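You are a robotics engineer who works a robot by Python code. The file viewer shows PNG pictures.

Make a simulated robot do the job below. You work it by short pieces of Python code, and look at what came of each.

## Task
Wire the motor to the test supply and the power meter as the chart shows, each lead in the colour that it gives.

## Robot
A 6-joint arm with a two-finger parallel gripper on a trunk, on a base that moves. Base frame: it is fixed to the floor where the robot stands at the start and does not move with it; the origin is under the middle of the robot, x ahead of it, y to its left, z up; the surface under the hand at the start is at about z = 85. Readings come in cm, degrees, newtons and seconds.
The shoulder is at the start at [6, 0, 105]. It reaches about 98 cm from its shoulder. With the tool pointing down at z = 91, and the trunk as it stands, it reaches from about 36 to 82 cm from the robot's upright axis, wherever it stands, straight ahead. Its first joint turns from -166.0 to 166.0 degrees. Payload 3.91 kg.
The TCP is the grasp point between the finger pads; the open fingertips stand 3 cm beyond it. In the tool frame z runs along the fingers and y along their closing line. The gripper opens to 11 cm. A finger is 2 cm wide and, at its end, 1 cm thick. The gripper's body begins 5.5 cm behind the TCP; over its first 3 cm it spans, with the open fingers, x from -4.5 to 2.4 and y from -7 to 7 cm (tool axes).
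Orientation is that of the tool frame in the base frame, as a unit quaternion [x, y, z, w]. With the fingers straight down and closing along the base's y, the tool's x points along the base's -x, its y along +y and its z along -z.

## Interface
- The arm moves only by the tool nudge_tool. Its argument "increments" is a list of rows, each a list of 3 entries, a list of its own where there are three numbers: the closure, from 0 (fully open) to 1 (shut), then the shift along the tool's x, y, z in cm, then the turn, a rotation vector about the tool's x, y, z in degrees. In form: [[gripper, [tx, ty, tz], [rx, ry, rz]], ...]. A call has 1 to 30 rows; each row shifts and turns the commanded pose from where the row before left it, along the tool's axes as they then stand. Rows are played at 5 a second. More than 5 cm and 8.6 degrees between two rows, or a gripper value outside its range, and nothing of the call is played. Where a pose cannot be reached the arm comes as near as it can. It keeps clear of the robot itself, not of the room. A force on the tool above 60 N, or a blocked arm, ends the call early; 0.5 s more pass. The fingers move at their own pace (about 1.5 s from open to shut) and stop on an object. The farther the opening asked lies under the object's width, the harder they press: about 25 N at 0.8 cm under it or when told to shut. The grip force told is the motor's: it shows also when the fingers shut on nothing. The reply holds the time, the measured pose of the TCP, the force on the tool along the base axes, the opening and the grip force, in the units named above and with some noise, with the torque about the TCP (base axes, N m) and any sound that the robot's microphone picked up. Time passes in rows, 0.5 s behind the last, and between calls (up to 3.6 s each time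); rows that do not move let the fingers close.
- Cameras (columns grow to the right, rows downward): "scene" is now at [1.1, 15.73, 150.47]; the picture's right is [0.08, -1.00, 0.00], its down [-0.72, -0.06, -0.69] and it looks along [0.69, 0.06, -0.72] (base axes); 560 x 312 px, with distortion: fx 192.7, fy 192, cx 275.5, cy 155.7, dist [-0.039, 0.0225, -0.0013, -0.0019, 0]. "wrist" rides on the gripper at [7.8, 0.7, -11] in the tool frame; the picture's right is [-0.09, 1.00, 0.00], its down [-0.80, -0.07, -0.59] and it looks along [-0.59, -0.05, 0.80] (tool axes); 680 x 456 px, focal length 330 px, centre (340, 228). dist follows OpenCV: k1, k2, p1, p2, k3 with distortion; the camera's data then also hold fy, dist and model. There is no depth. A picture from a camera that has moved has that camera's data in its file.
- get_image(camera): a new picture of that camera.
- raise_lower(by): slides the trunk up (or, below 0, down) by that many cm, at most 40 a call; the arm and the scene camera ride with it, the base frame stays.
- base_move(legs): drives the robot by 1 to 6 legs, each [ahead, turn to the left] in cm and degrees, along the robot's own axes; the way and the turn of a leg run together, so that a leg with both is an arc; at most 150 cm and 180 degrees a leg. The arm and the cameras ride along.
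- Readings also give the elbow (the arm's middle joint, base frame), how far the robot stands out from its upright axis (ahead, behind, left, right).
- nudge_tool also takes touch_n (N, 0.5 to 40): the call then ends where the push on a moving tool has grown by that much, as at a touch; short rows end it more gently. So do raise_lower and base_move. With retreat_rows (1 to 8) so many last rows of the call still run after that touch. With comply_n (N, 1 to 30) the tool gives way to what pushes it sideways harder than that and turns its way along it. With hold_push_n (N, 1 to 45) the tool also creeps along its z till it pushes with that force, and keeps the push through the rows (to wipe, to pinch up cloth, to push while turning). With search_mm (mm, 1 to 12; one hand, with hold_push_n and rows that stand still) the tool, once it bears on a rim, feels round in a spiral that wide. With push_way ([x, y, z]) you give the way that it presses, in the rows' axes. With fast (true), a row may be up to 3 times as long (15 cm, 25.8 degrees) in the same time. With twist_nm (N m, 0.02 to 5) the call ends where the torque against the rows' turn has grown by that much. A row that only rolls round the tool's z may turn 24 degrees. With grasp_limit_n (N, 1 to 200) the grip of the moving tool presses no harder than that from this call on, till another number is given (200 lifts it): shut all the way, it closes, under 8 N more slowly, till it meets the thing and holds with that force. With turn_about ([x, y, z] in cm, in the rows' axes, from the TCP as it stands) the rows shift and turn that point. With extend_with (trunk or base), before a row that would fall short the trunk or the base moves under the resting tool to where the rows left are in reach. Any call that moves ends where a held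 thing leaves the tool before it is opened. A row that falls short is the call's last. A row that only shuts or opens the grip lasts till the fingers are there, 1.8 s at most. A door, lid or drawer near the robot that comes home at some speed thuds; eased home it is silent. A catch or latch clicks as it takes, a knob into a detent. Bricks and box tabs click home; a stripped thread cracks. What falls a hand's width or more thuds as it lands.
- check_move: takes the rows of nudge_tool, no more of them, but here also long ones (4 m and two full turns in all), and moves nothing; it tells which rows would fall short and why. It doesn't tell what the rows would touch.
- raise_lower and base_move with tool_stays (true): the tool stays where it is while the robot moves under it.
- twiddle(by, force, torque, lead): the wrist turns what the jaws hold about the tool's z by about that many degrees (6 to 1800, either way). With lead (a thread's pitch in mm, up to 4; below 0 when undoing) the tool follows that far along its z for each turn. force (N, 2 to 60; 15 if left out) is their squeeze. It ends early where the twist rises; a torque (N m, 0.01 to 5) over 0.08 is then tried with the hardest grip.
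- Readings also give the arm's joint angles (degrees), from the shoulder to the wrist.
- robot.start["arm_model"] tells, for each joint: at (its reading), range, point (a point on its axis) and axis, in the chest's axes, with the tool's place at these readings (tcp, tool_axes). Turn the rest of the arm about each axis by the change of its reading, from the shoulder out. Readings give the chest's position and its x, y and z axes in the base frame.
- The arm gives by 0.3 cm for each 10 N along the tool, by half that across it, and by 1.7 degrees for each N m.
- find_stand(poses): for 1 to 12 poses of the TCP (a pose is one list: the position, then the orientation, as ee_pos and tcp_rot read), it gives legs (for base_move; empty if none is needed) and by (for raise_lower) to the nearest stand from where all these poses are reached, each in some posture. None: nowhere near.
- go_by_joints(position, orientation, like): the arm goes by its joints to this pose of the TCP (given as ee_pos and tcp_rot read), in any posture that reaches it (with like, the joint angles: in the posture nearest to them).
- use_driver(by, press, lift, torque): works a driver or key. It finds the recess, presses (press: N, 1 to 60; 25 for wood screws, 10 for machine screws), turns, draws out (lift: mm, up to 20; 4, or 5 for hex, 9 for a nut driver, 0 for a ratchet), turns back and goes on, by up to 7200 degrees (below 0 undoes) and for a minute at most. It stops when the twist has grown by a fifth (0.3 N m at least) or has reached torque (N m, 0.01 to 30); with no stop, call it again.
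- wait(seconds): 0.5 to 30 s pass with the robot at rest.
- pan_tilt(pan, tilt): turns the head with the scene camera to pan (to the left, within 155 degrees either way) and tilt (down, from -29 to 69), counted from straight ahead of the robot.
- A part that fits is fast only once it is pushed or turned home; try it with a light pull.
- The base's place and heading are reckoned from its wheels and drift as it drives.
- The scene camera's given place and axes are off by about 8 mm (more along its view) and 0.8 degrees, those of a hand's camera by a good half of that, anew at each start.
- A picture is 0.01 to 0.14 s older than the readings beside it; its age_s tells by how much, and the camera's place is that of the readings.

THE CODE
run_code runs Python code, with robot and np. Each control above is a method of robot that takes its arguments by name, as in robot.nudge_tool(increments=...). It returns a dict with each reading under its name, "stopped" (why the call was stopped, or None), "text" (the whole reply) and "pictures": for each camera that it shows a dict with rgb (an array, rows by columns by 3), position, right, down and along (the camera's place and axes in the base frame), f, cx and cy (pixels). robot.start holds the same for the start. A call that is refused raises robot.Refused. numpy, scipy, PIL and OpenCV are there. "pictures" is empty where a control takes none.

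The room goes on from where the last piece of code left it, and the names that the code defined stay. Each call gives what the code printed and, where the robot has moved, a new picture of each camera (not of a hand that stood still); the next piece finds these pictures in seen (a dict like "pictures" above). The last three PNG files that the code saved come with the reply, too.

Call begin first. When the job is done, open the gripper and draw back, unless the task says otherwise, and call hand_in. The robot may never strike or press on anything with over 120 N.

Request:
begin()

```text
The code runs in /workdir/runs/start0.
t: 0.0
ee_pos: [46.02, 18.71, 120.65]
tcp_rot: [0.0, 1.0, -0.001, 0.0]
contact_force: [-0.7, 0.2, -0.4]
moment: [-0.01, 0.01, 0.0]
finger_gap: 11.01
gripper_force: 0.1
joint angles: [-25.1, 4.8, 0.0, 96.3, 0.0, 78.9, 25.1]
elbow: [12.26, 2.85, 144.48]
trunk travel left (down, up): [-47.5, 13.5]
robot x, y, heading: [-0.24, 0.18, -0.1]
stands out: [51.2, 26.0, 26.3, 26.3]
chest position: [0.03, 0.07, 105.05]
chest axes: [[1.0, 0.0, -0.0001], [0.0, 1.0, 0.0], [0.0001, 0.0, 1.0]]
head pan, tilt: [4.7, 46.2]
at 0 s; pictures: scene, wrist
```

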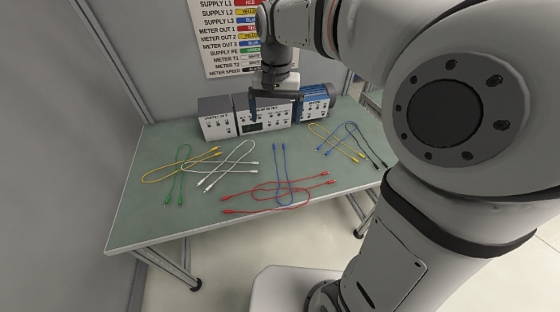

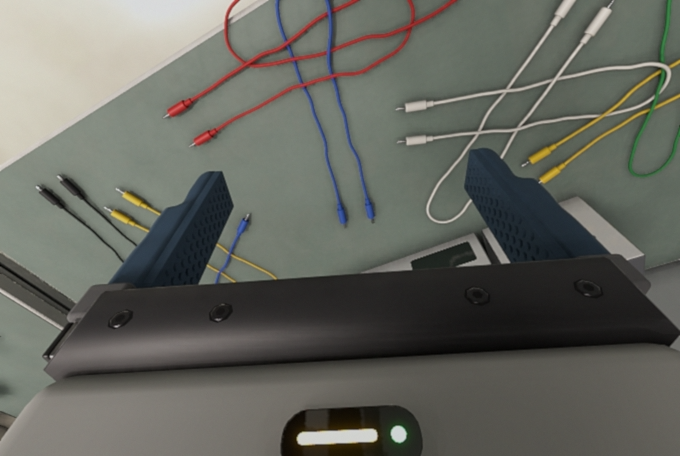

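```python
import time
s=robot.start
for k,v in s.items():
    if k not in('pictures',): print(k, v)
for c,p in s['pictures'].items():
    print(c,{k:(v if k!='rgb' else v.shape) for k,v in p.items()})
from PIL import Image
im=Image.fromarray(s['pictures']['scene']['rgb'])
im.crop((100,0,400,240)).resize((1500,1200),Image.BICUBIC).save('a.png')
```

```text
stopped None
text t: 0.0
ee_pos: [46.02, 18.71, 120.65]
tcp_rot: [0.0, 1.0, -0.001, 0.0]
contact_force: [-0.7, 0.2, -0.4]
moment: [-0.01, 0.01, 0.0]
finger_gap: 11.01
gripper_force: 0.1
joint angles: [-25.1, 4.8, 0.0, 96.3, 0.0, 78.9, 25.1]
elbow: [12.26, 2.85, 144.48]
trunk travel left (down, up): [-47.5, 13.5]
robot x, y, heading: [-0.24, 0.18, -0.1]
stands out: [51.2, 26.0, 26.3, 26.3]
chest position: [0.03, 0.07, 105.05]
chest axes: [[1.0, 0.0, -0.0001], [0.0, 1.0, 0.0], [0.0001, 0.0, 1.0]]
head pan, tilt: [4.7, 46.2]
t 0.0
ee_pos [46.02, 18.71, 120.65]
tcp_rot [0.0, 1.0, -0.001, 0.0]
contact_force [-0.7, 0.2, -0.4]
moment [-0.01, 0.01, 0.0]
finger_gap 11.01
gripper_force 0.1
joint angles [-25.1, 4.8, 0.0, 96.3, 0.0, 78.9, 25.1]
elbow [12.26, 2.85, 144.48]
trunk travel left (down, up) [-47.5, 13.5]
robot x, y, heading [-0.24, 0.18, -0.1]
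stands out [51.2, 26.0, 26.3, 26.3]
chest position [0.03, 0.07, 105.05]
chest axes [[1.0, 0.0, -0.0001], [0.0, 1.0, 0.0], [0.0001, 0.0, 1.0]]
head pan, tilt [4.7, 46.2]
arm_model {'at': [-25.06, 4.78, 0.0, 96.33, 0.0, 78.88, 25.06], 'range': [[-164.0, 164.0], [-84.0, 118.0], [0.0, 0.0], [2.0, 147.0], [-164.0, 164.0], [-115.0, 115.0], [-172.0, 172.0]], 'point': [[5.99, 0.0, -15.98], [5.99, 0.0, 0.02], [6.9, 0.42, 11.97], [12.42, 3.0, 39.56], [23.61, 8.23, 40.99], [45.97, 18.69, 36.14], [45.97, 18.69, 29.14]], 'axis': [[0.0001, 0.0, -1.0], [-0.4236, 0.9058, 0.0], [0.0, 0.0, 0.0], [-0.4236, 0.9058, 0.0], [0.8889, 0.4157, -0.1927], [-0.4236, 0.9058, 0.0], [0.0002, 0.0, -1.0]], 'slides': [False, False, False, False, False, False, False], 'tcp': [45.97, 18.69, 15.64], 'tool_axes': [[-1.0, 0.0, -0.0002], [0.0, 1.0, 0.0], [0.0002, 0.0, -1.0]]}
scene {'position': array([  1.1 ,  15.73, 150.47]), 'right': array([ 0.0824, -0.9966,  0.    ]), 'down': array([-0.719 , -0.0595, -0.6925]), 'along': array([ 0.6901,  0.0571, -0.7215]), 'f': 192.7, 'cx': 275.5, 'cy': 155.7, 'fy': 192.0, 'dist': array([-0.039 ,  0.0225, -0.0013, -0.0019,  0.    ]), 'model': 'radial', 'age_s': 0.073, 'rgb': (312, 560, 3)}
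wrist {'position': array([ 38.17,  19.41, 131.6 ]), 'right': array([ 0.0891,  0.996 , -0.0014]), 'down': array([ 0.8014, -0.0708,  0.594 ]), 'along': array([ 0.5915, -0.0541, -0.8045]), 'f': 329.6, 'cx': 340.0, 'cy': 228.0, 'age_s': 0.073, 'rgb': (456, 680, 3)}
at 0 s; pictures: a.png
```

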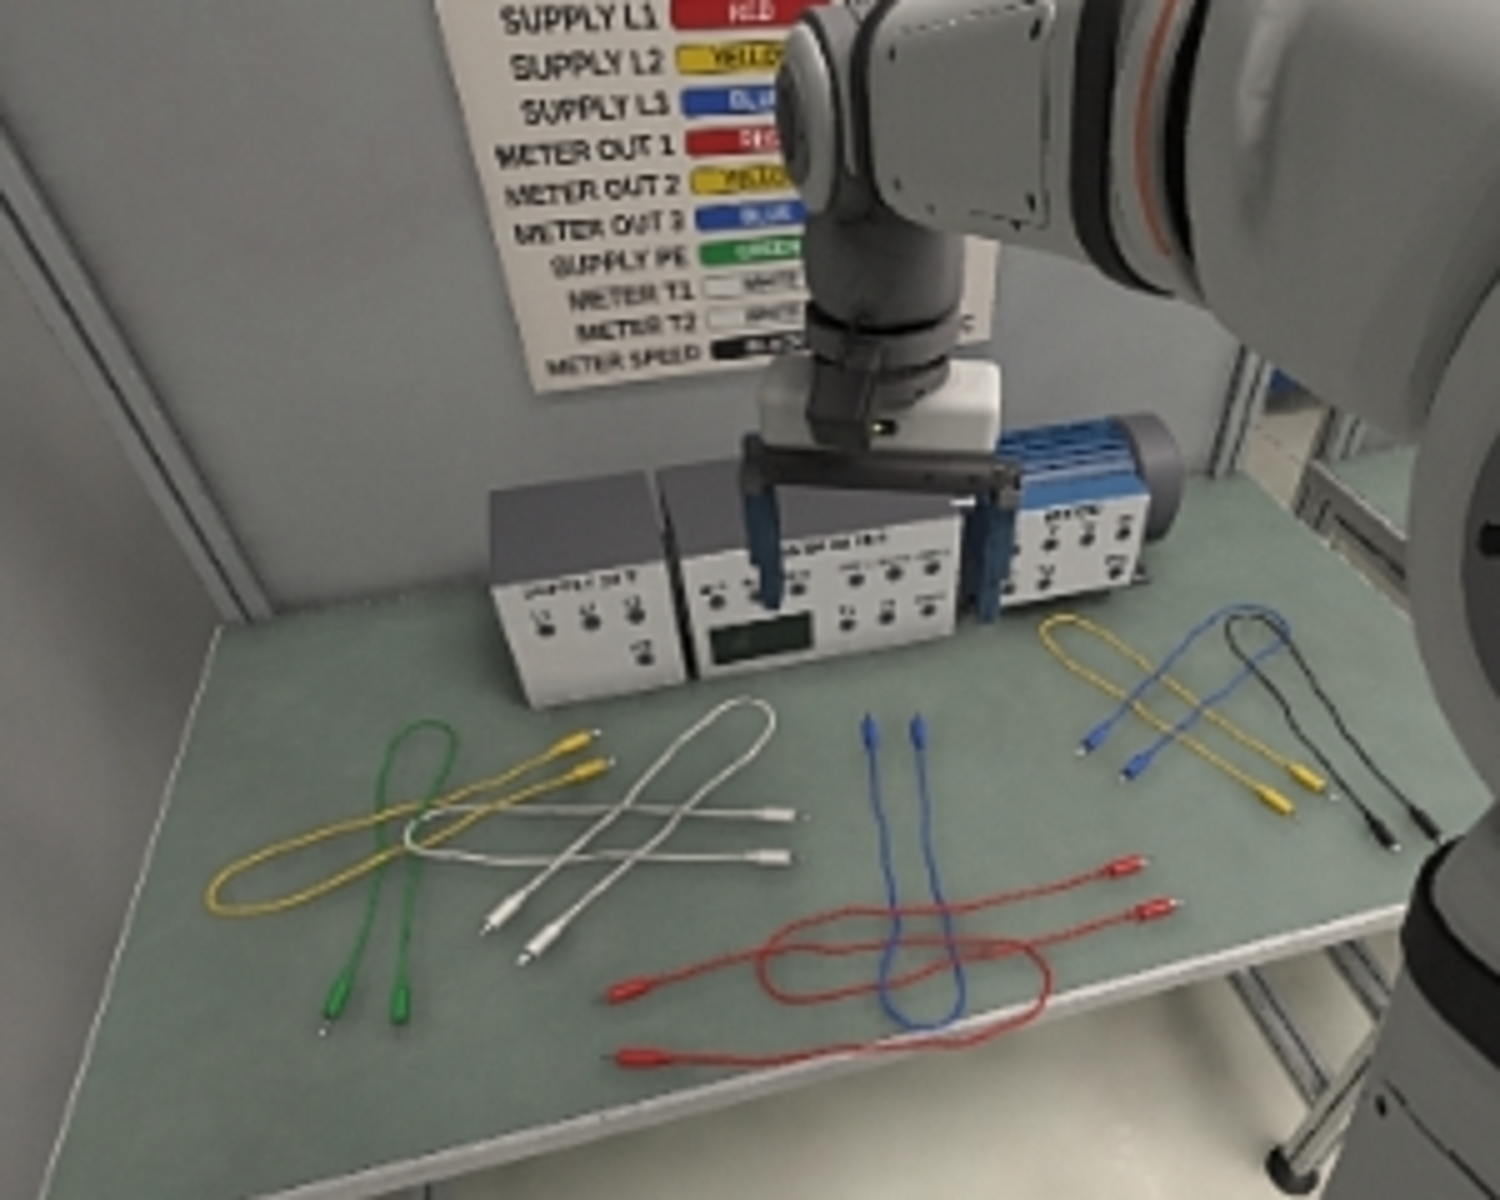

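```python
import numpy as np, cv2, pickle
from scipy.spatial.transform import Rotation as Rot
from PIL import Image, ImageDraw
np.set_printoptions(precision=3,suppress=True,linewidth=150)
class S: pass
st=S(); st.r=robot.start; st.g=0.0
def upd(r):
    if 'ee_pos' in r: st.r=r
    return r
def pose():
    return np.array(st.r['ee_pos'],float), Rot.from_quat(st.r['tcp_rot']).as_matrix()
def brief(r=None):
    r=r or st.r
    print('t',r['t'],'pos',r['ee_pos'],'q',r['tcp_rot'],'F',r['contact_force'],'M',r['moment'],'gap',r['finger_gap'],'gf',r['gripper_force'],'stop',r['stopped'],'J',r['joint angles'])
def ray(p,u,v):
    if 'dist' in p and p['dist'] is not None:
        K=np.array([[p['f'],0,p['cx']],[0,p.get('fy',p['f']),p['cy']],[0,0,1]])
        x,y=cv2.undistortPoints(np.array([[[u,v]]],float),K,np.array(p['dist']))[0,0]
    else:
        x=(u-p['cx'])/p['f']; y=(v-p['cy'])/p['f']
    d=p['along']+x*p['right']+y*p['down']
    return np.array(p['position'],float),d/np.linalg.norm(d)
def onz(p,u,v,z):
    o,d=ray(p,u,v); return o+d*(z-o[2])/d[2]
def proj(p,X):
    X=np.atleast_2d(X)-p['position']
    x=X@p['right']/(X@p['along']); y=X@p['down']/(X@p['along'])
    if 'dist' in p and p['dist'] is not None:
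        k1,k2,p1,p2,k3=p['dist']; r2=x*x+y*y; s=1+k1*r2+k2*r2**2+k3*r2**3
        x,y=x*s+2*p1*x*y+p2*(r2+2*x*x), y*s+p1*(r2+2*y*y)+2*p2*x*y
    return np.stack([p['cx']+p['f']*x,p['cy']+p.get('fy',p['f'])*y],1)
def crop(p,box,scale,name,grid=0):
    rgb=p['rgb'] if isinstance(p,dict) else p
    im=Image.fromarray(rgb).crop(box); im=im.resize((int(im.width*scale),int(im.height*scale)),Image.BICUBIC)
    if grid:
        d=ImageDraw.Draw(im)
        for x in range((box[0]//grid+1)*grid,box[2],grid):
            X=(x+.5-box[0])*scale; d.line([X,0,X,8],fill=(255,0,255)); d.text((X+2,8),str(x),fill=(255,0,255))
        for y in range((box[1]//grid+1)*grid,box[3],grid):
            Y=(y+.5-box[1])*scale; d.line([0,Y,8,Y],fill=(255,0,255)); d.text((10,Y-5),str(y),fill=(255,0,255))
    im.save(name); return im
p=robot.start['pictures']['scene']
for n,(u,v) in dict(FL=(105,252),BL=(144,125),BR=(348,94),edge=(370,184),boxFL=(206.5,141),meterFR=(290.5,126.5),motorFR=(328,116)).items(): print(n,onz(p,u,v,85))
r=upd(robot.pan_tilt(pan=5,tilt=20)); print(r['text']); print(r['pictures'].keys())
```

```text
FL [16.305 71.713 85.   ]
BL [81.496 96.575 85.   ]
BR [126.767 -24.095  85.   ]
edge [ 50.588 -19.708  85.   ]
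boxFL [71.193 56.812 85.   ]
meterFR [86.745 14.502 85.   ]
motorFR [98.779 -7.342 85.   ]
t: 1.3
ee_pos: [46.02, 18.71, 120.65]
tcp_rot: [0.0, 1.0, -0.001, 0.0]
contact_force: [-0.2, 0.4, -0.7]
moment: [-0.01, 0.01, 0.02]
finger_gap: 11.01
gripper_force: 0.1
joint angles: [-25.1, 4.8, 0.0, 96.3, 0.0, 78.9, 25.1]
elbow: [12.26, 2.85, 144.48]
trunk travel left (down, up): [-47.5, 13.5]
robot x, y, heading: [-0.24, 0.18, -0.1]
stands out: [51.2, 26.0, 26.3, 26.3]
chest position: [0.03, 0.07, 105.05]
chest axes: [[1.0, 0.0, -0.0001], [0.0, 1.0, 0.0], [0.0001, 0.0, 1.0]]
head pan, tilt: [5.1, 20.0]
dict_keys([])
at 1 s; pictures: scene, wrist
```

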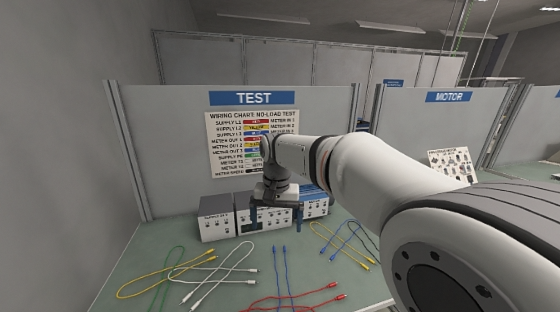

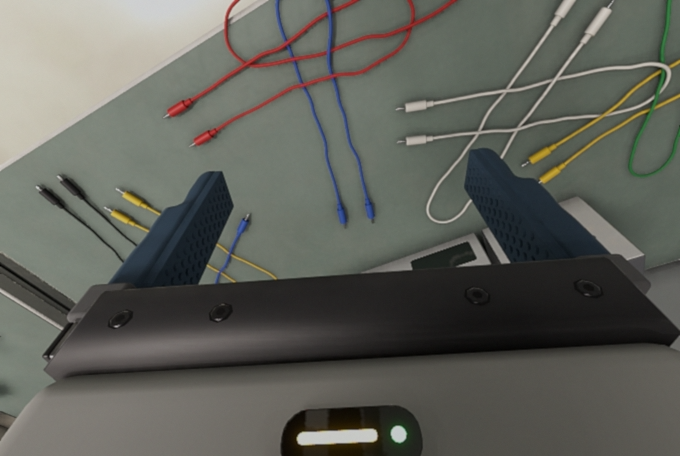

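```python
def toolR(yaw,a,roll=0):
    # yaw: heading (deg) toward which -x tool points; a: lean of z toward that heading
    R0=np.array([[-1,0,0],[0,1,0],[0,0,-1.]])
    return Rot.from_euler('z',yaw,degrees=True).as_matrix()@Rot.from_euler('x',roll,degrees=True).as_matrix()@Rot.from_euler('y',-a,degrees=True).as_matrix()@R0
def rows_between(p0,R0,p1,R1,g,step=4.0,dstep=7.5,nmin=1):
    rv=Rot.from_matrix(R0.T@R1).as_rotvec()
    n=max(nmin,int(np.ceil(np.linalg.norm(p1-p0)/step)),int(np.ceil(np.degrees(np.linalg.norm(rv))/dstep)))
    rows=[];R=R0.copy(); dR=Rot.from_rotvec(rv/n).as_matrix()
    for i in range(n):
        rows.append([float(g),[float(x) for x in R.T@((p1-p0)/n)],[float(x) for x in np.degrees(rv/n)]]); R=R@dR
    return rows
def path_rows(wps,g=None,step=4.0,dstep=7.5,start=None):
    g=st.g if g is None else g
    p,R=start if start is not None else pose(); rows=[]
    for (p1,R1) in wps:
        p1=np.array(p1,float); R1=R if R1 is None else R1
        rows+=rows_between(p,R,p1,R1,g,step,dstep); p,R=p1,R1
    return rows
def play(rows,**kw):
    for i in range(0,len(rows),30):
        r=upd(robot.nudge_tool(increments=rows[i:i+30],**kw)); st.g=rows[min(i+29,len(rows)-1)][0]
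        if r['stopped']: print('STOPPED:',r['stopped']); break
    return r
def move(p1,R1=None,g=None,step=4.0,dstep=7.5,**kw):
    return play(path_rows([(p1,R1)],g,step,dstep),**kw)
def chk(wps,start=None):
    p,R=start if start is not None else pose(); rows=[]
    for (p1,R1) in wps:
        p1=np.array(p1,float); rows+=rows_between(p,R,p1,R1,st.g,400,170); p,R=p1,R1
    return robot.check_move(increments=rows)
shots=[]
def snap(cam='wrist'):
    r=robot.get_image(camera=cam); upd(r); p=dict(r['pictures'][cam]); p['ee']=pose(); p['J']=st.r['joint angles']; p['cam']=cam; p['base']=st.r['robot x, y, heading']; shots.append(p); return p
print(toolR(20,60))
c=chk([([58,22,122],toolR(20,65))]); print(c)
```

```text
[[-0.47  -0.342  0.814]
 [-0.171  0.94   0.296]
 [-0.866  0.    -0.5  ]]
{'stopped': None, 'text': "would fall short: row 1 (row 1: the arm can't take that pose from this posture; short by 0.8 cm and 4.0 degrees; another posture of the arm reaches the last pose; with extend_with the robot looks for a place from which the rows are in reach)", 'would fall short': "row 1 (row 1: the arm can't take that pose from this posture; short by 0.8 cm and 4.0 degrees; another posture of the arm reaches the last pose; with extend_with the robot looks for a place from which the rows are in reach)", 'pictures': {}}
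at 1 s; pictures: scene, wrist
```

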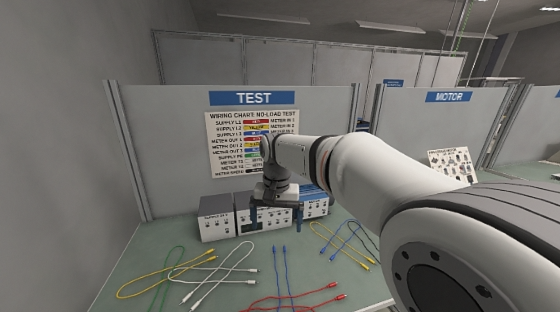

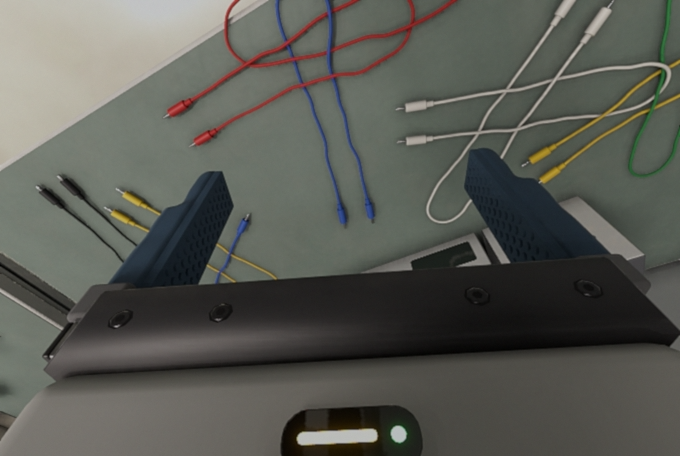

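```python
AM=robot.start['arm_model']; IDX=[0,1,3,4,5,6]
Q0=np.array(AM['at'])[IDX]; AX=np.array(AM['axis'])[IDX]; AX/=np.linalg.norm(AX,axis=1)[:,None]; PT=np.array(AM['point'])[IDX]; RG=np.array(AM['range'])[IDX]
T0R=np.array(AM['tool_axes']).T; T0p=np.array(AM['tcp'])
def chest():
    return np.array(st.r['chest position']), np.array(st.r['chest axes']).T
def fk(q,ch=None,full=False):
    cp,cR=ch or chest()
    R=cR.copy(); t=cp.copy(); axs=[];pts=[]
    for i in range(6):
        axs.append(R@AX[i]); pts.append(R@PT[i]+t)
        Ri=Rot.from_rotvec(AX[i]*np.radians(q[i]-Q0[i])).as_matrix()
        t=t+R@(PT[i]-Ri@PT[i]); R=R@Ri
    if full: return R@T0p+t,R@T0R,np.array(axs),np.array(pts)
    return R@T0p+t,R@T0R
def curq(): return np.array(st.r['joint angles'])[IDX]
def ik(p,R,q0=None,ch=None,it=60):
    q=np.array(curq() if q0 is None else q0,float)
    for k in range(it):
        pp,RR,ax,pt=fk(q,ch,True)
        e=np.r_[(np.array(p)-pp)/30,Rot.from_matrix(R@RR.T).as_rotvec()]
        if np.linalg.norm(e)<1e-4: break
        J=np.vstack([np.cross(ax,pp-pt).T/30,ax.T])
        dq=np.linalg.solve(J.T@J+1e-4*np.eye(6),J.T@e)
        dq*=min(1,0.3/np.abs(dq).max()); q+=np.degrees(dq)
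    return q,np.linalg.norm(e)
def simpath(wps,ch=None,q0=None,start=None,verbose=True):
    p,R=start if start is not None else pose(); q=curq() if q0 is None else q0; Q=[q]; worst=0
    for p1,R1 in wps:
        p1=np.array(p1,float); R1=R if R1 is None else R1
        rv=Rot.from_matrix(R.T@R1).as_rotvec(); n=max(1,int(np.linalg.norm(p1-p)/3)+1,int(np.degrees(np.linalg.norm(rv))/6)+1)
        for i in range(1,n+1):
            q,e=ik(p+(p1-p)*i/n,R@Rot.from_rotvec(rv*i/n).as_matrix(),q,ch); Q.append(q); worst=max(worst,e)
        p,R=p1,R1
    Q=np.array(Q); marg=np.minimum(Q-RG[:,0],RG[:,1]-Q).min(0)
    ok=worst<2e-3 and marg.min()>1.0 and np.abs(np.diff(Q,axis=0)).max()<30
    if verbose: print('ok',ok,'err %.4f'%worst,'margin',marg.round(0),'min|j5| %.0f'%np.abs(Q[:,4]).min(),'end',q.round(0))
    return ok,Q
print(fk(curq()),pose())
for wp in [([60,22,115],toolR(20,50)),([62,25,108],toolR(20,65)),([62,25,120],toolR(20,55)),([65,25,110],toolR(20,70))]:
    simpath([wp])
```

```text
(array([ 45.998,  18.793, 120.689]), array([[-1., -0., -0.],
       [-0.,  1., -0.],
       [ 0., -0., -1.]])) (array([ 46.02,  18.71, 120.65]), array([[-1.   ,  0.   ,  0.   ],
       [ 0.   ,  1.   , -0.002],
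       [-0.   , -0.002, -1.   ]]))
ok True err 0.0001 margin [139.  88.  33. 150.  36. 147.] min|j5| 9 end [-23.   8. 114. -14.   9.  16.]
ok False err 0.0000 margin [137.  88.  26.  -3.  36.   1.] min|j5| 9 end [ -26.   17.  121. -167.   24.  171.]
ok True err 0.0000 margin [137.  88.  40. 139.  36. 145.] min|j5| 11 end [-26.   8. 107. -25.  11.  27.]
ok False err 0.0001 margin [138.  88.  29.  -7.  36.  -2.] min|j5| 7 end [ -24.   19.  118. -171.   27.  174.]
at 1 s; pictures: none, as the robot has not moved
```

```python
wp=[([66,27,132],toolR(20,52))]
ok,_=simpath(wp)
if ok:
    brief(play(path_rows(wp)))
    p=snap(); Image.fromarray(p['rgb'][::-1,::-1]).resize((1360,912),Image.BICUBIC).save('a.png')
```

```text
ok True err 0.0000 margin [138.  89.  51. 156.  36. 147.] min|j5| 35 end [-26.  13.  81.  -8.  35.  10.]
t 3.4 pos [65.96, 27.0, 132.24] q [-0.155, 0.886, 0.077, 0.431] F [0.3, -0.2, 0.4] M [-0.01, 0.0, 0.01] gap 11.01 gf 0.0 stop None J [-25.5, 12.9, 0.0, 80.3, -7.4, 35.4, 9.6]
at 3 s; pictures: scene, wrist, a.png
```

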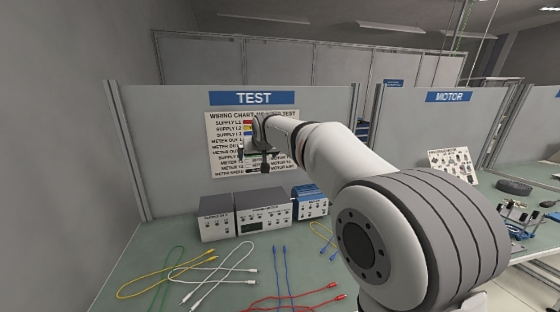

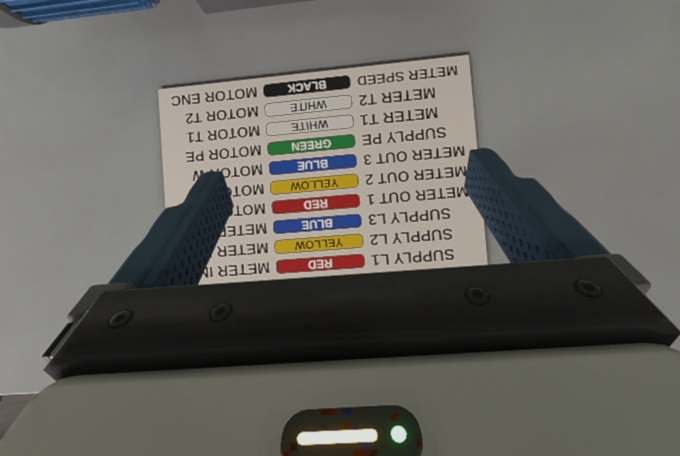

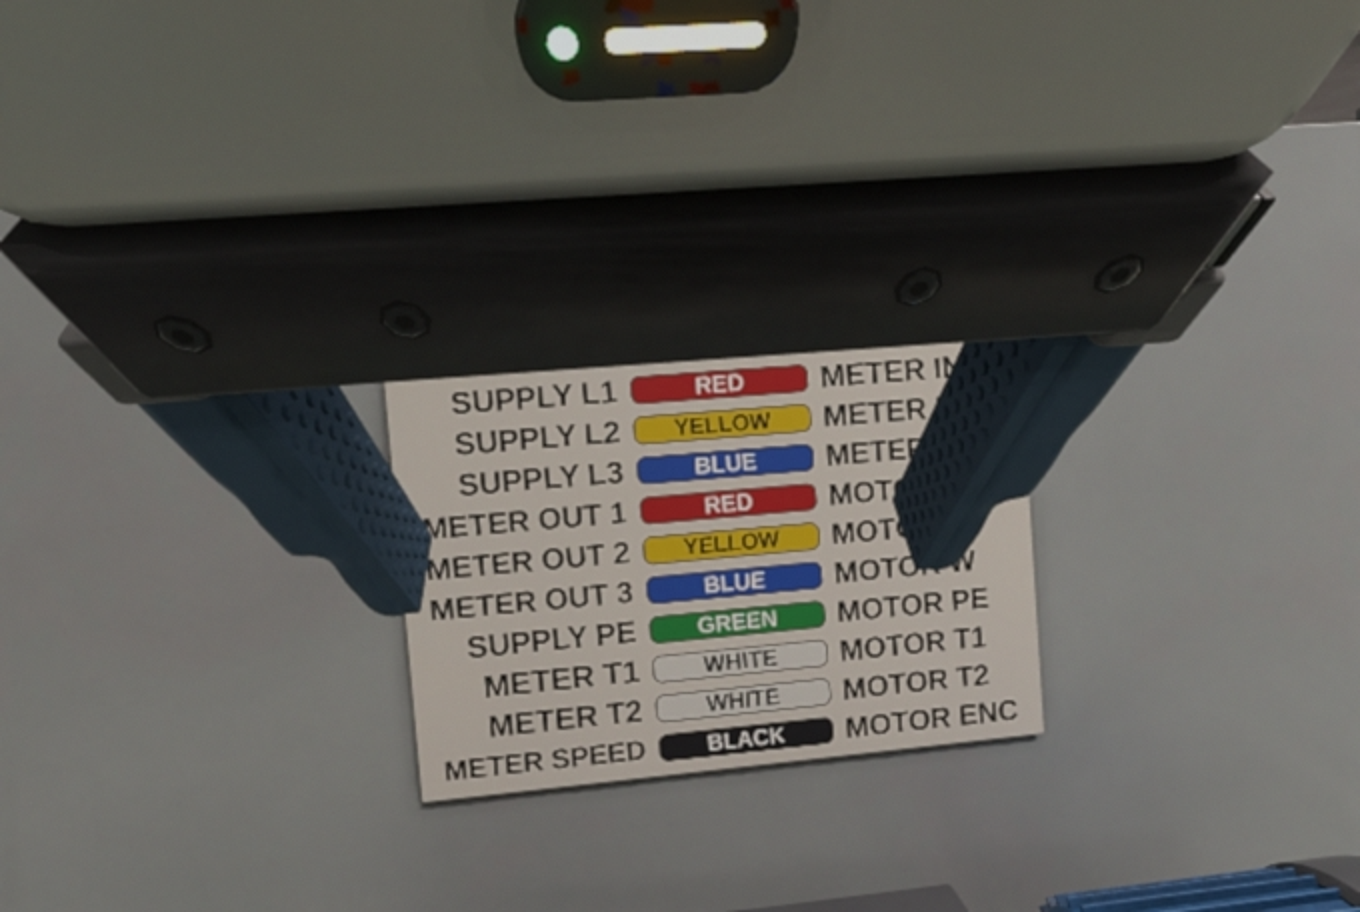

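```python
wp=[([67,22,142],toolR(20,60))]
ok,_=simpath(wp)
if ok:
    brief(play(path_rows(wp)))
    p=snap(); Image.fromarray(p['rgb'][::-1,::-1]).resize((1360,912),Image.BICUBIC).save('a.png')
```

```text
ok True err 0.0000 margin [138.  94.  67. 157.  78. 162.] min|j5| 35 end [-20.  10.  72.   0.  37.  -0.]
t 4.6 pos [67.21, 21.89, 142.06] q [-0.152, 0.853, 0.087, 0.492] F [0.1, -0.6, 0.4] M [-0.02, 0.01, 0.01] gap 11.01 gf 0.1 stop None J [-19.6, 10.5, 0.0, 71.8, 0.6, 37.8, -0.9]
at 5 s; pictures: scene, wrist, a.png
```

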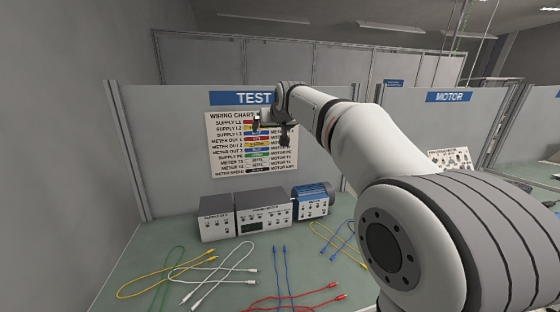

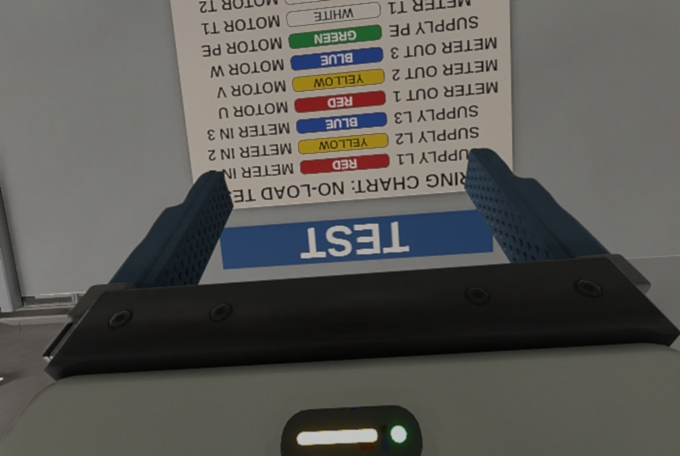

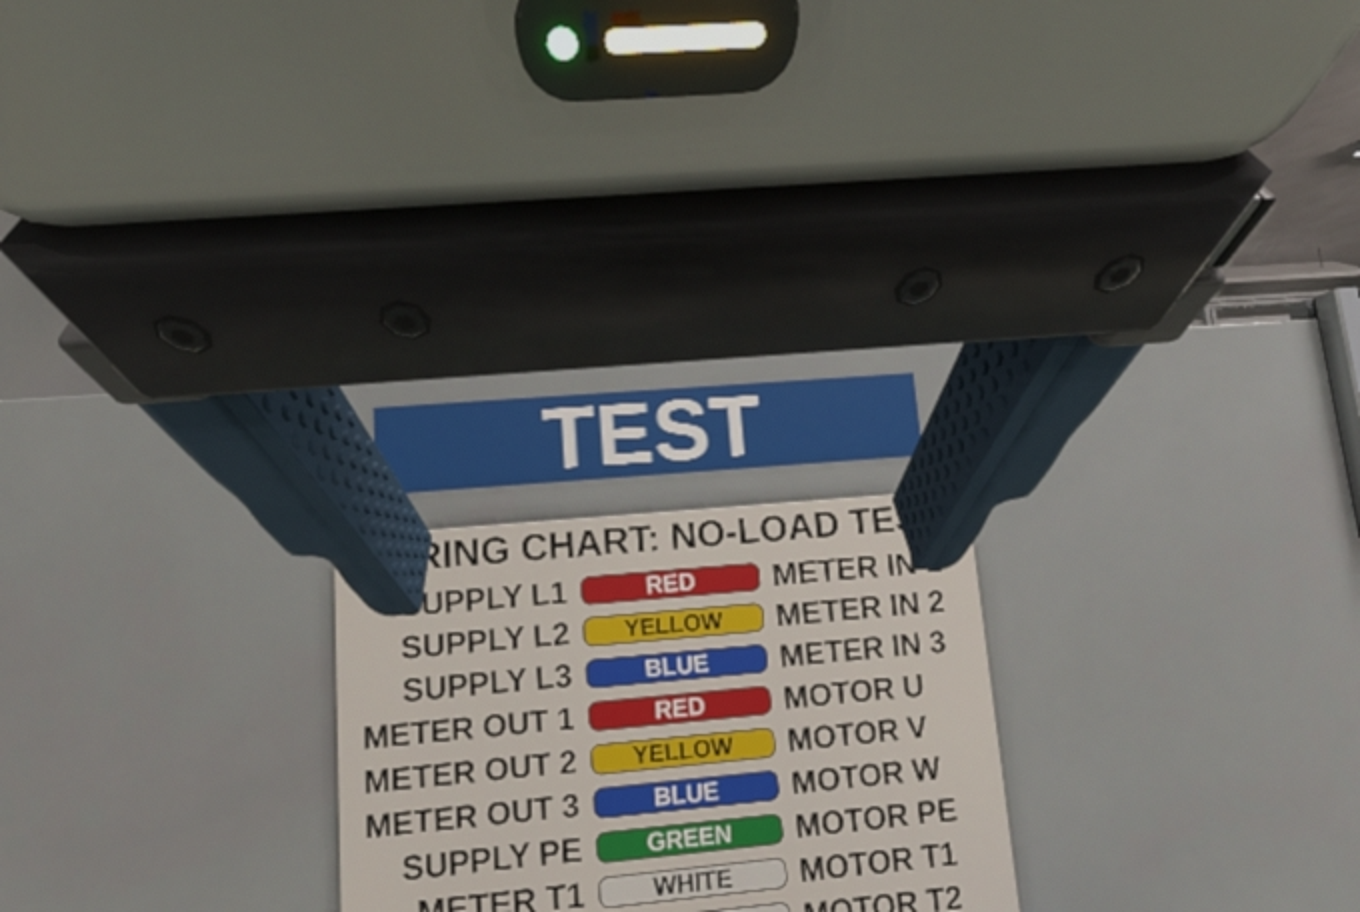

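```python
upd(robot.pan_tilt(pan=15,tilt=45))
wp=[([66,29,110],toolR(20,30)),([68,29,101],toolR(20,35))]
ok,_=simpath(wp)
def show(p,name='a.png',s=2,box=(0,0,680,300)):
    a=p['rgb'][box[1]:box[3],box[0]:box[2]][::-1,::-1]
    Image.fromarray(a).resize((int(a.shape[1]*s),int(a.shape[0]*s)),Image.BICUBIC).save(name)
if ok:
    brief(play(path_rows(wp)))
    p=snap(); show(p)
```

```text
ok True err 0.0000 margin [137.  85.  53. 153.  77. 157.] min|j5| 19 end [-26.  33.  94. -11.  19.  15.]
t 8.8 pos [67.69, 28.99, 100.83] q [-0.164, 0.94, 0.052, 0.296] F [0.2, 0.1, 0.1] M [-0.01, 0.0, 0.01] gap 11.01 gf 0.1 stop None J [-26.3, 32.4, 0.0, 94.4, -11.8, 18.7, 16.6]
at 9 s; pictures: scene, wrist, a.png
```

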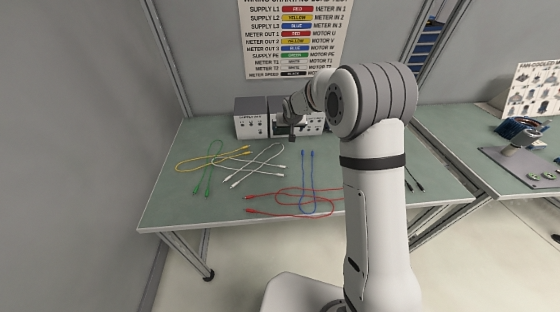

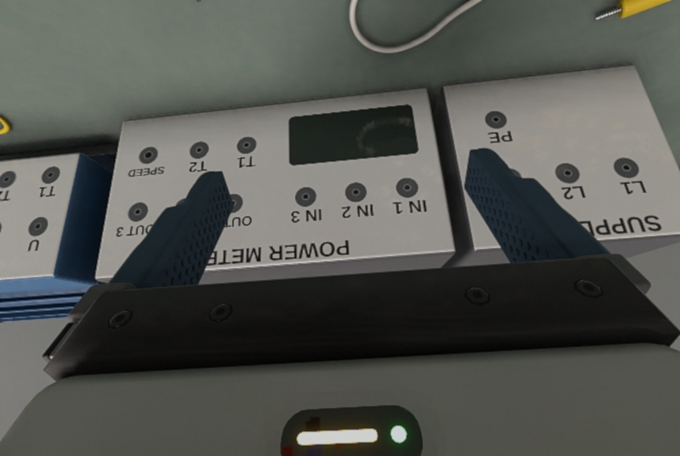

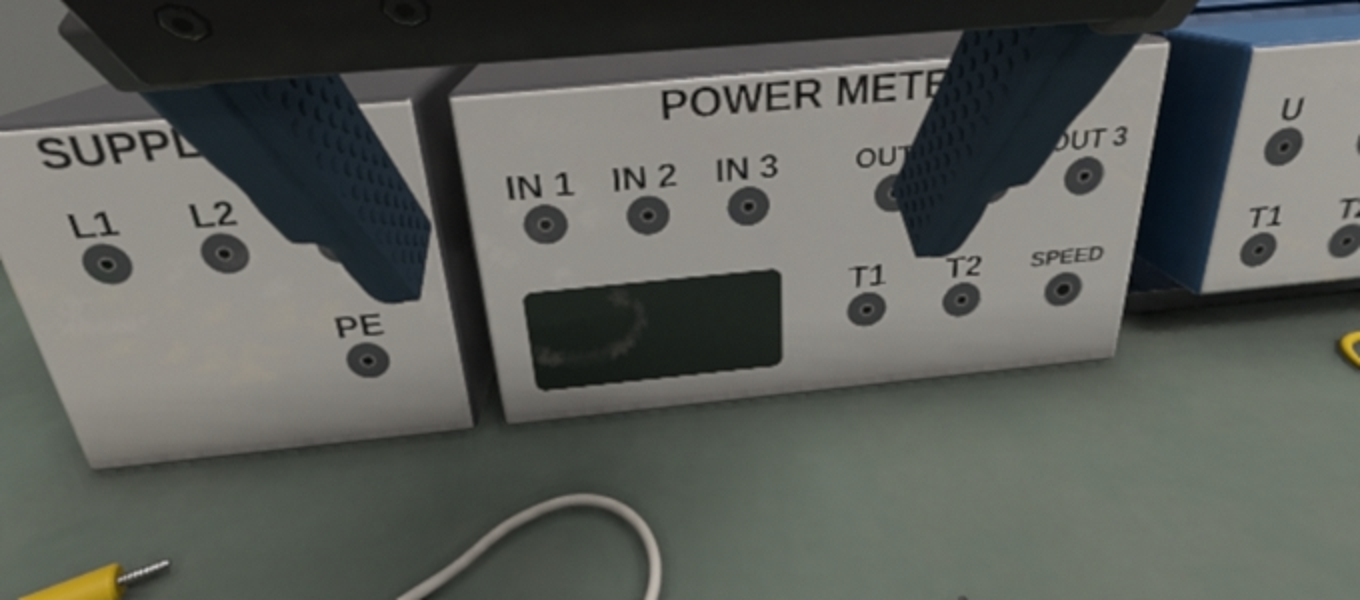

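```python
wp=[([52,10,118],toolR(20,5))]
ok,_=simpath(wp)
if ok:
    brief(play(path_rows(wp)))
    r=upd(robot.base_move(legs=[[9,0]])); print(r['text'])
```

```text
ok True err 0.0001 margin [138.  86.  47. 152.  45. 155.] min|j5| 19 end [-12.   7.  98.   1.  70.  -8.]
t 10.9 pos [52.37, 10.21, 117.93] q [-0.174, 0.984, 0.009, 0.045] F [0.1, -0.1, 0.3] M [0.0, 0.02, 0.03] gap 11.01 gf 0.1 stop None J [-12.0, 7.4, 0.0, 97.5, 0.9, 69.9, -8.3]
t: 12.3
ee_pos: [61.23, 10.21, 117.97]
tcp_rot: [-0.174, 0.984, 0.008, 0.043]
contact_force: [0.2, -1.0, 0.1]
moment: [0.0, 0.01, -0.02]
finger_gap: 11.01
gripper_force: 0.0
joint angles: [-12.0, 7.5, 0.0, 97.4, 0.7, 70.1, -8.2]
elbow: [23.78, 1.95, 143.98]
trunk travel left (down, up): [-47.5, 13.5]
robot x, y, heading: [8.68, 0.04, 0.0]
stands out: [56.7, 26.0, 26.3, 26.3]
chest position: [8.97, 0.12, 105.08]
chest axes: [[1.0, 0.0006, -0.0004], [-0.0006, 1.0, 0.0], [0.0004, 0.0, 1.0]]
head pan, tilt: [15.1, 45.1]
at 12 s; pictures: scene, wrist
```

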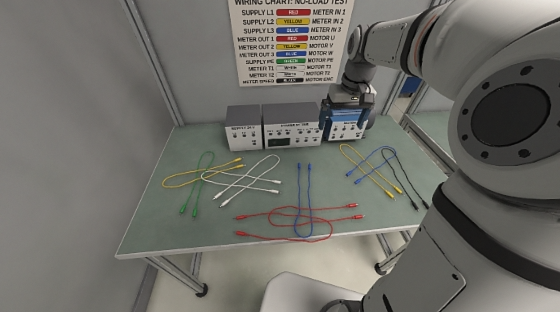

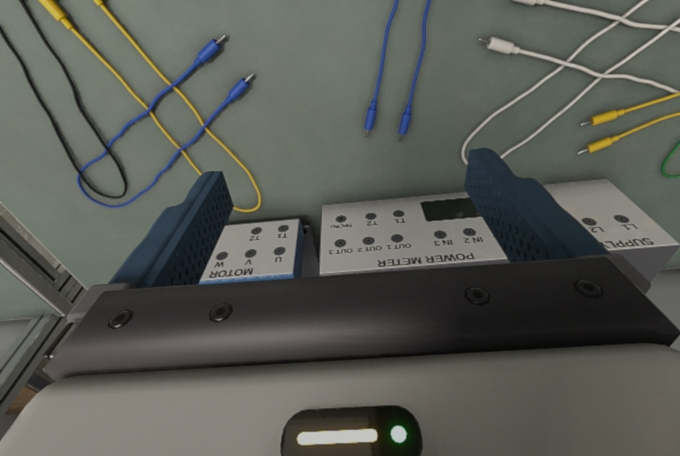

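```python
H=20.6
def NL(n,l,z):
    h=np.radians(H); return np.array([n*np.cos(h)-l*np.sin(h), n*np.sin(h)+l*np.cos(h), z])
def toNL(p):
    h=np.radians(H); p=np.asarray(p); return np.stack([p[...,0]*np.cos(h)+p[...,1]*np.sin(h), -p[...,0]*np.sin(h)+p[...,1]*np.cos(h), p[...,2]],-1)
views=[(NL(74,-30,104),toolR(H,32)),(NL(77,-31,98),toolR(H,30)),(NL(74,-20,103),toolR(H-25,30)),(NL(76,-10,99),toolR(H,30)),(NL(74,-18,106),toolR(H+30,22)),
(NL(72,-5,108),toolR(H,25,15)),(NL(72,0,108),toolR(H,25,-15)),(NL(76,8,99),toolR(H,30)),(NL(75,12,102),toolR(H-30,28)),(NL(77,20,99),toolR(H,30)),(NL(74,12,104),toolR(H+28,28)),(NL(78,10,108),toolR(H,8))]
ok,Q=simpath(views)
cal=[]
if ok:
    for v in views:
        r=play(path_rows([v])+[[0.,[0,0,0],[0,0,0]]]*2)
        if r['stopped']: break
        cal.append(snap()); print(toNL(pose()[0]),st.r['joint angles'], (pose()[0]-v[0]).round(2))
    def sheet(ps,name,cols=3,h=300,flip=True):
        ims=[(p['rgb'][:h][::-1,::-1] if flip else p['rgb'][:h]) for p in ps]
        while len(ims)%cols: ims.append(np.zeros_like(ims[0]))
        Image.fromarray(np.vstack([np.hstack(ims[i:i+cols]) for i in range(0,len(ims),cols)])).save(name)
    sheet(cal,'a.png')
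```

```text
ok True err 0.0001 margin [118.  81.  43. 131.  45.  98.] min|j5| 18 end [-34.  36.  71.  -2.  65.  15.]
[ 74.245 -29.99  104.15 ] [6.2, 28.3, 0.0, 94.6, 27.7, 30.8, -47.4] [0.23 0.1  0.15]
[ 76.842 -31.041  98.03 ] [5.6, 36.4, 0.0, 90.4, 28.0, 28.5, -48.0] [-0.13 -0.09  0.03]
[ 73.767 -20.121 103.15 ] [-8.9, 24.2, 0.0, 102.4, -16.8, 25.0, 26.6] [-0.18 -0.2   0.15]
[76.295 -9.843 98.71 ] [-15.5, 28.4, 0.0, 103.3, 7.9, 18.8, -11.5] [ 0.22  0.25 -0.29]
[ 73.681 -17.792 105.98 ] [-3.2, 26.6, 0.0, 91.6, 22.0, 48.4, -60.0] [-0.37  0.08 -0.02]
[ 72.107  -5.267 108.07 ] [-15.0, 18.3, 0.0, 102.6, 26.4, 37.8, -20.2] [ 0.19 -0.21  0.07]
[ 72.015   0.002 107.76 ] [-32.1, 19.4, 0.0, 101.5, -29.5, 40.3, 27.7] [ 0.01  0.01 -0.24]
[75.951  7.913 99.1  ] [-34.8, 29.2, 0.0, 101.4, -19.8, 21.0, 30.8] [-0.02 -0.1   0.1 ]
[ 74.895  12.124 102.11 ] [-43.3, 31.6, 0.0, 91.3, -32.1, 44.3, 73.5] [-0.14  0.08  0.11]
[77.021 19.999 98.78 ] [-46.2, 35.9, 0.0, 90.1, -27.3, 29.0, 46.7] [ 0.02  0.01 -0.22]
[ 74.184  12.338 104.16 ] [-34.5, 25.3, 0.0, 98.2, 13.9, 30.1, -24.4] [0.05 0.38 0.16]
[ 77.972   9.739 107.89 ] [-34.2, 35.8, 0.0, 71.1, -2.1, 65.3, 14.3] [ 0.07 -0.25 -0.11]
at 30 s; pictures: scene, wrist
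```

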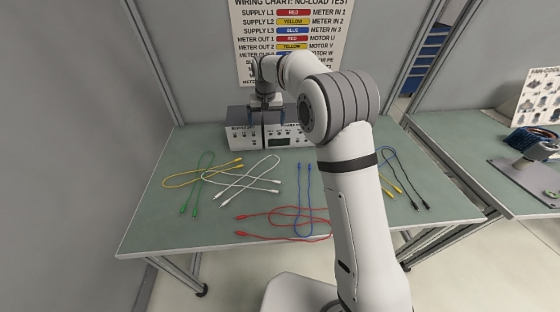

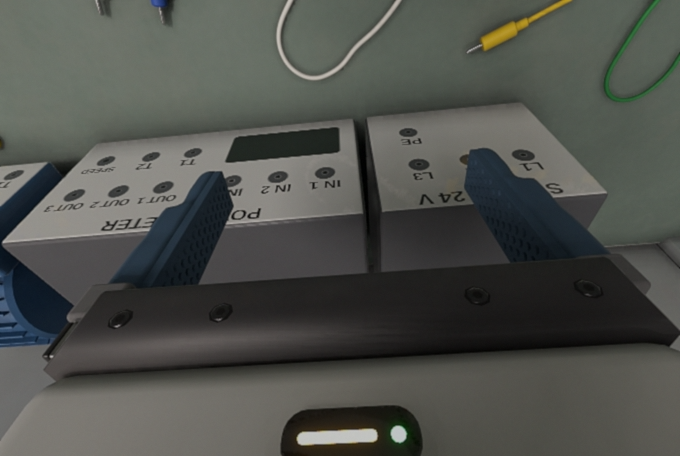

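View /workdir/runs/start0/a.png

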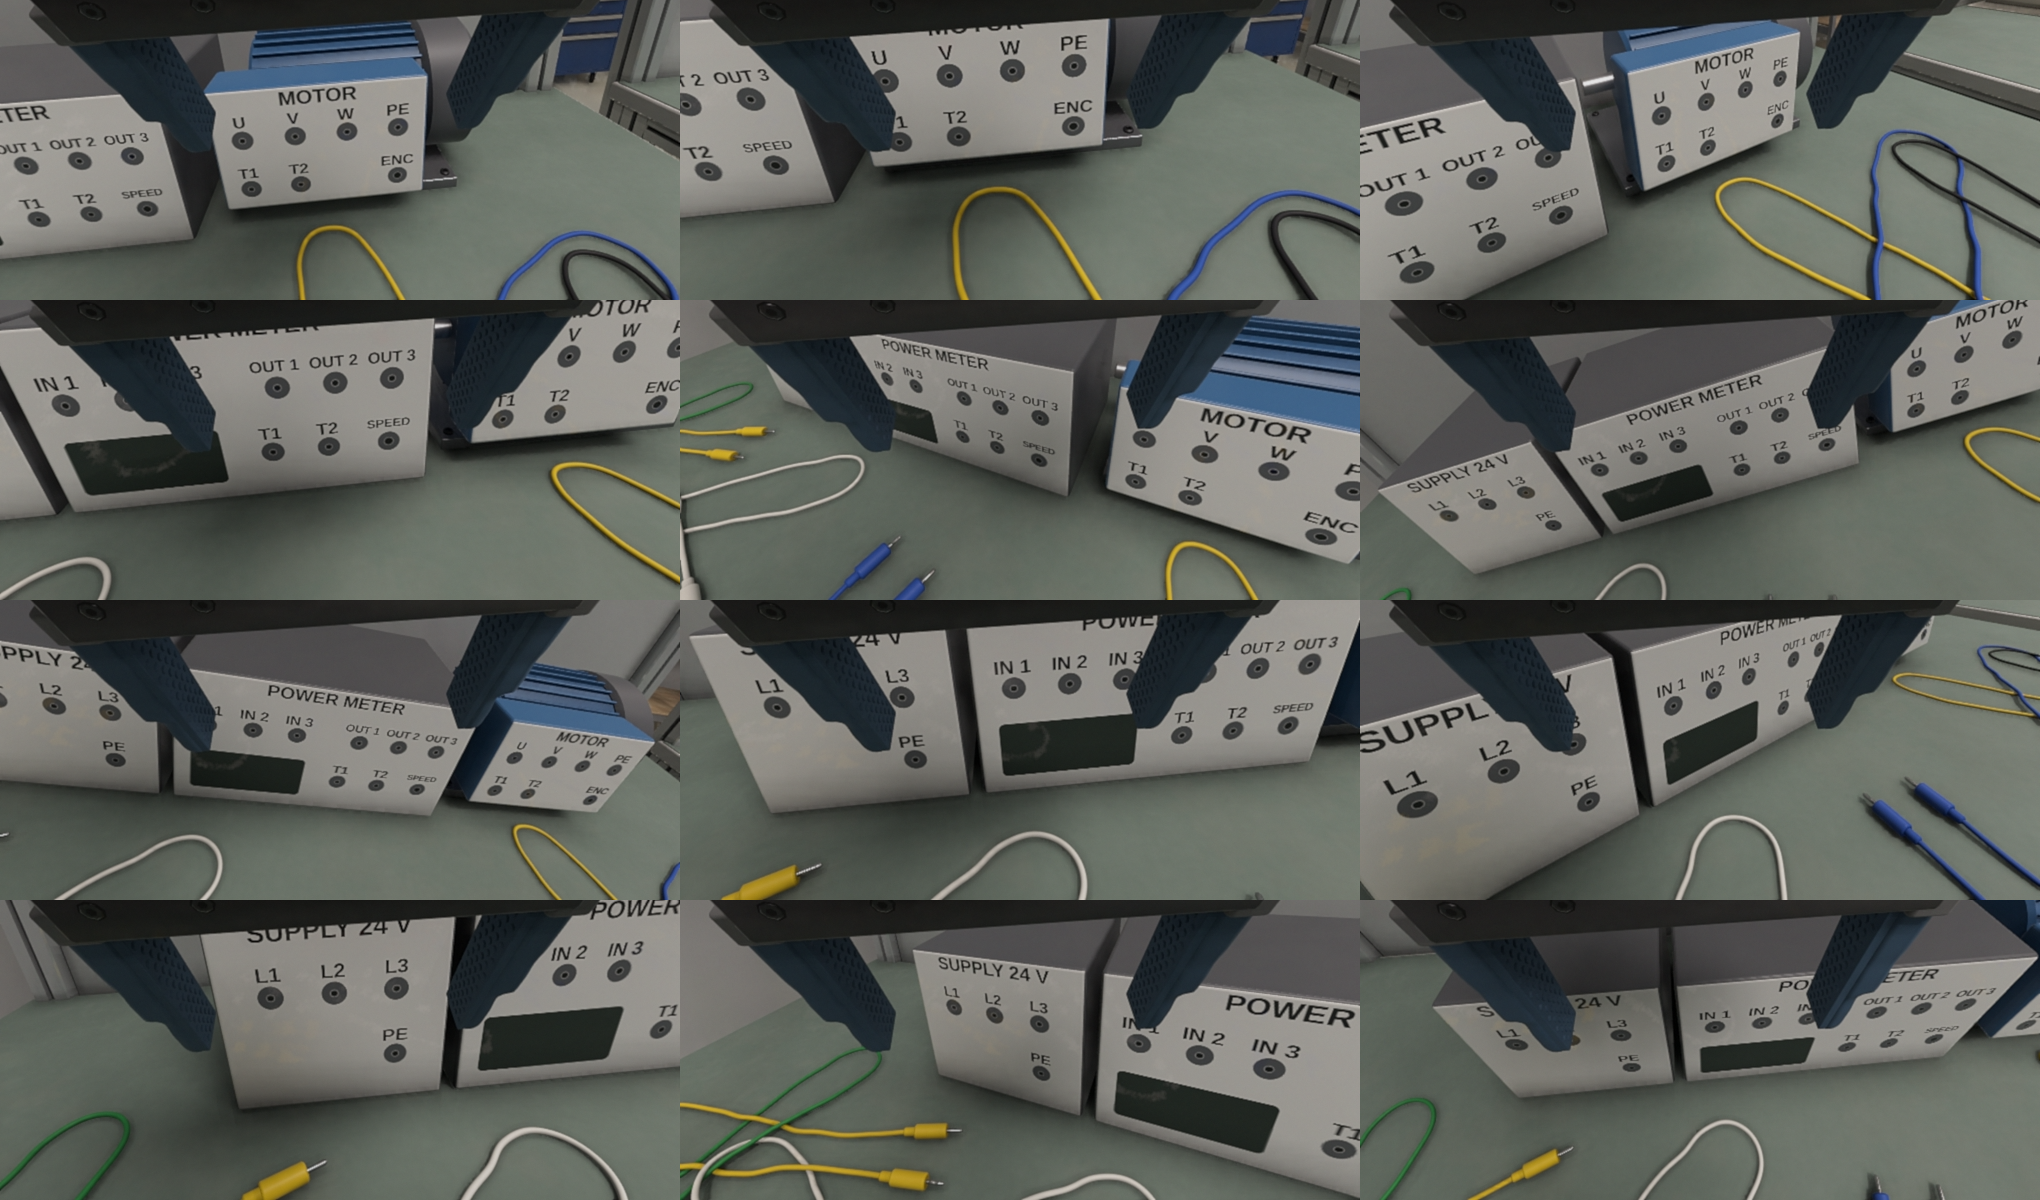

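```python
from scipy.optimize import least_squares
from scipy import ndimage as ndi
lab=[dict(OUT1=(26,165),OUT2=(79,161),OUT3=(132,156),mT1=(38,219),mT2=(91,214),SPEED=(147,208),U=(242,141),V=(295,136),W=(346,131),MPE=(397,127),MT1=(251,189),MT2=(300,184),ENC=(397,175)),
dict(OUT3=(750,98),mT2=(707,171),SPEED=(775,164),V=(949,75),W=(1012,70),MPE=(1073,65),MT2=(958,135),ENC=(1073,125)),
dict(OUT1=(1403,203),OUT2=(1481,178),mT1=(1416,272),mT2=(1491,242),SPEED=(1560,215),U=(1661,116),V=(1706,101),W=(1745,89),MPE=(1780,78),MT1=(1666,163),MT2=(1707,147),ENC=(1777,121)),
dict(IN1=(65,405),OUT1=(276,387),OUT2=(334,382),OUT3=(391,377),mT1=(273,452),mT2=(328,446),SPEED=(388,440),V=(568,356),W=(624,351),MT1=(502,418),MT2=(555,414),ENC=(656,404)),
dict(L1=(776,706),L3=(901,697),SPE=(915,759),IN1=(1013,688),IN2=(1069,684),OUT2=(1257,668),OUT3=(1309,664),mT1=(1181,734),mT2=(1234,730),SPEED=(1287,725)),
dict(L1=(270,998),L2=(333,993),L3=(396,988),SPE=(394,1053),IN2=(564,974),IN3=(618,970)),
dict(L1=(953,1007),L2=(994,1015),L3=(1039,1023),SPE=(1041,1072),IN1=(1138,1043),IN2=(1199,1055),IN3=(1269,1069),mT1=(1338,1149)),
dict(L2=(53,705),L3=(110,712),SPE=(115,759),IN2=(253,730),IN3=(297,735),OUT1=(359,742),OUT2=(398,747),OUT3=(436,752),mT1=(337,781),mT2=(376,785),SPEED=(416,789),U=(514,757),V=(549,762),W=(582,766),MPE=(614,770),MT1=(495,790),MT2=(528,794),ENC=(590,800))]
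obs=[]
for d in lab:
    for k,(X,Y) in d.items(): obs.append(((Y//300)*3+X//680,k,679-X%680,299-Y%300))
names=sorted({o[1] for o in obs})
def tri(rays):
    A=np.zeros((3,3));b=np.zeros(3)
    for o,d in rays:
        M=np.eye(3)-np.outer(d,d);A+=M;b+=M@o
    return np.linalg.solve(A,b)
SK={k:tri([ray(cal[i],u,v) for i,kk,u,v in obs if kk==k]) for k in names}
# nominal camera in the tool frame
for p in cal[:3]:
    e,R=p['ee']; print(R.T@(p['position']-e), (R.T@np.array([p['right'],p['down'],p['along']]).T).T.round(4).tolist(),p['f'])
for k in names: print(k,toNL(SK[k]))
```

```text
[  7.855   0.612 -10.926] [[-0.0875, 0.9962, 0.001], [-0.8012, -0.0697, -0.5944], [-0.592, -0.0528, 0.8042]] 329.6
[  7.811   0.622 -10.992] [[-0.0876, 0.9962, 0.0005], [-0.8016, -0.0701, -0.5936], [-0.5914, -0.0525, 0.8046]] 329.6
[  7.736   0.757 -10.831] [[-0.0913, 0.9959, 0.0012], [-0.8008, -0.0726, -0.5946], [-0.592, -0.0553, 0.8042]] 329.6
ENC [ 84.726 -35.228  90.252]
IN1 [84.505  7.845 94.439]
IN2 [84.634  3.845 94.374]
IN3 [84.703 -0.282 94.358]
L1 [84.624 24.243 94.235]
L2 [84.792 20.015 94.069]
L3 [84.636 15.738 94.274]
MPE [ 84.67  -35.153  95.046]
MT1 [ 84.607 -22.646  90.262]
MT2 [ 84.675 -26.863  90.225]
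OUT1 [84.635 -6.007 94.383]
OUT2 [84.657 -9.969 94.425]
OUT3 [ 84.722 -14.057  94.4  ]
SPE [84.719 15.725 88.852]
SPEED [ 84.736 -13.819  89.093]
U [ 84.662 -22.621  94.932]
V [ 84.763 -26.864  94.959]
W [ 84.743 -31.012  95.018]
mT1 [84.495 -5.127 89.229]
mT2 [84.643 -9.272 89.105]
at 30 s; pictures: none, as the robot has not moved
```

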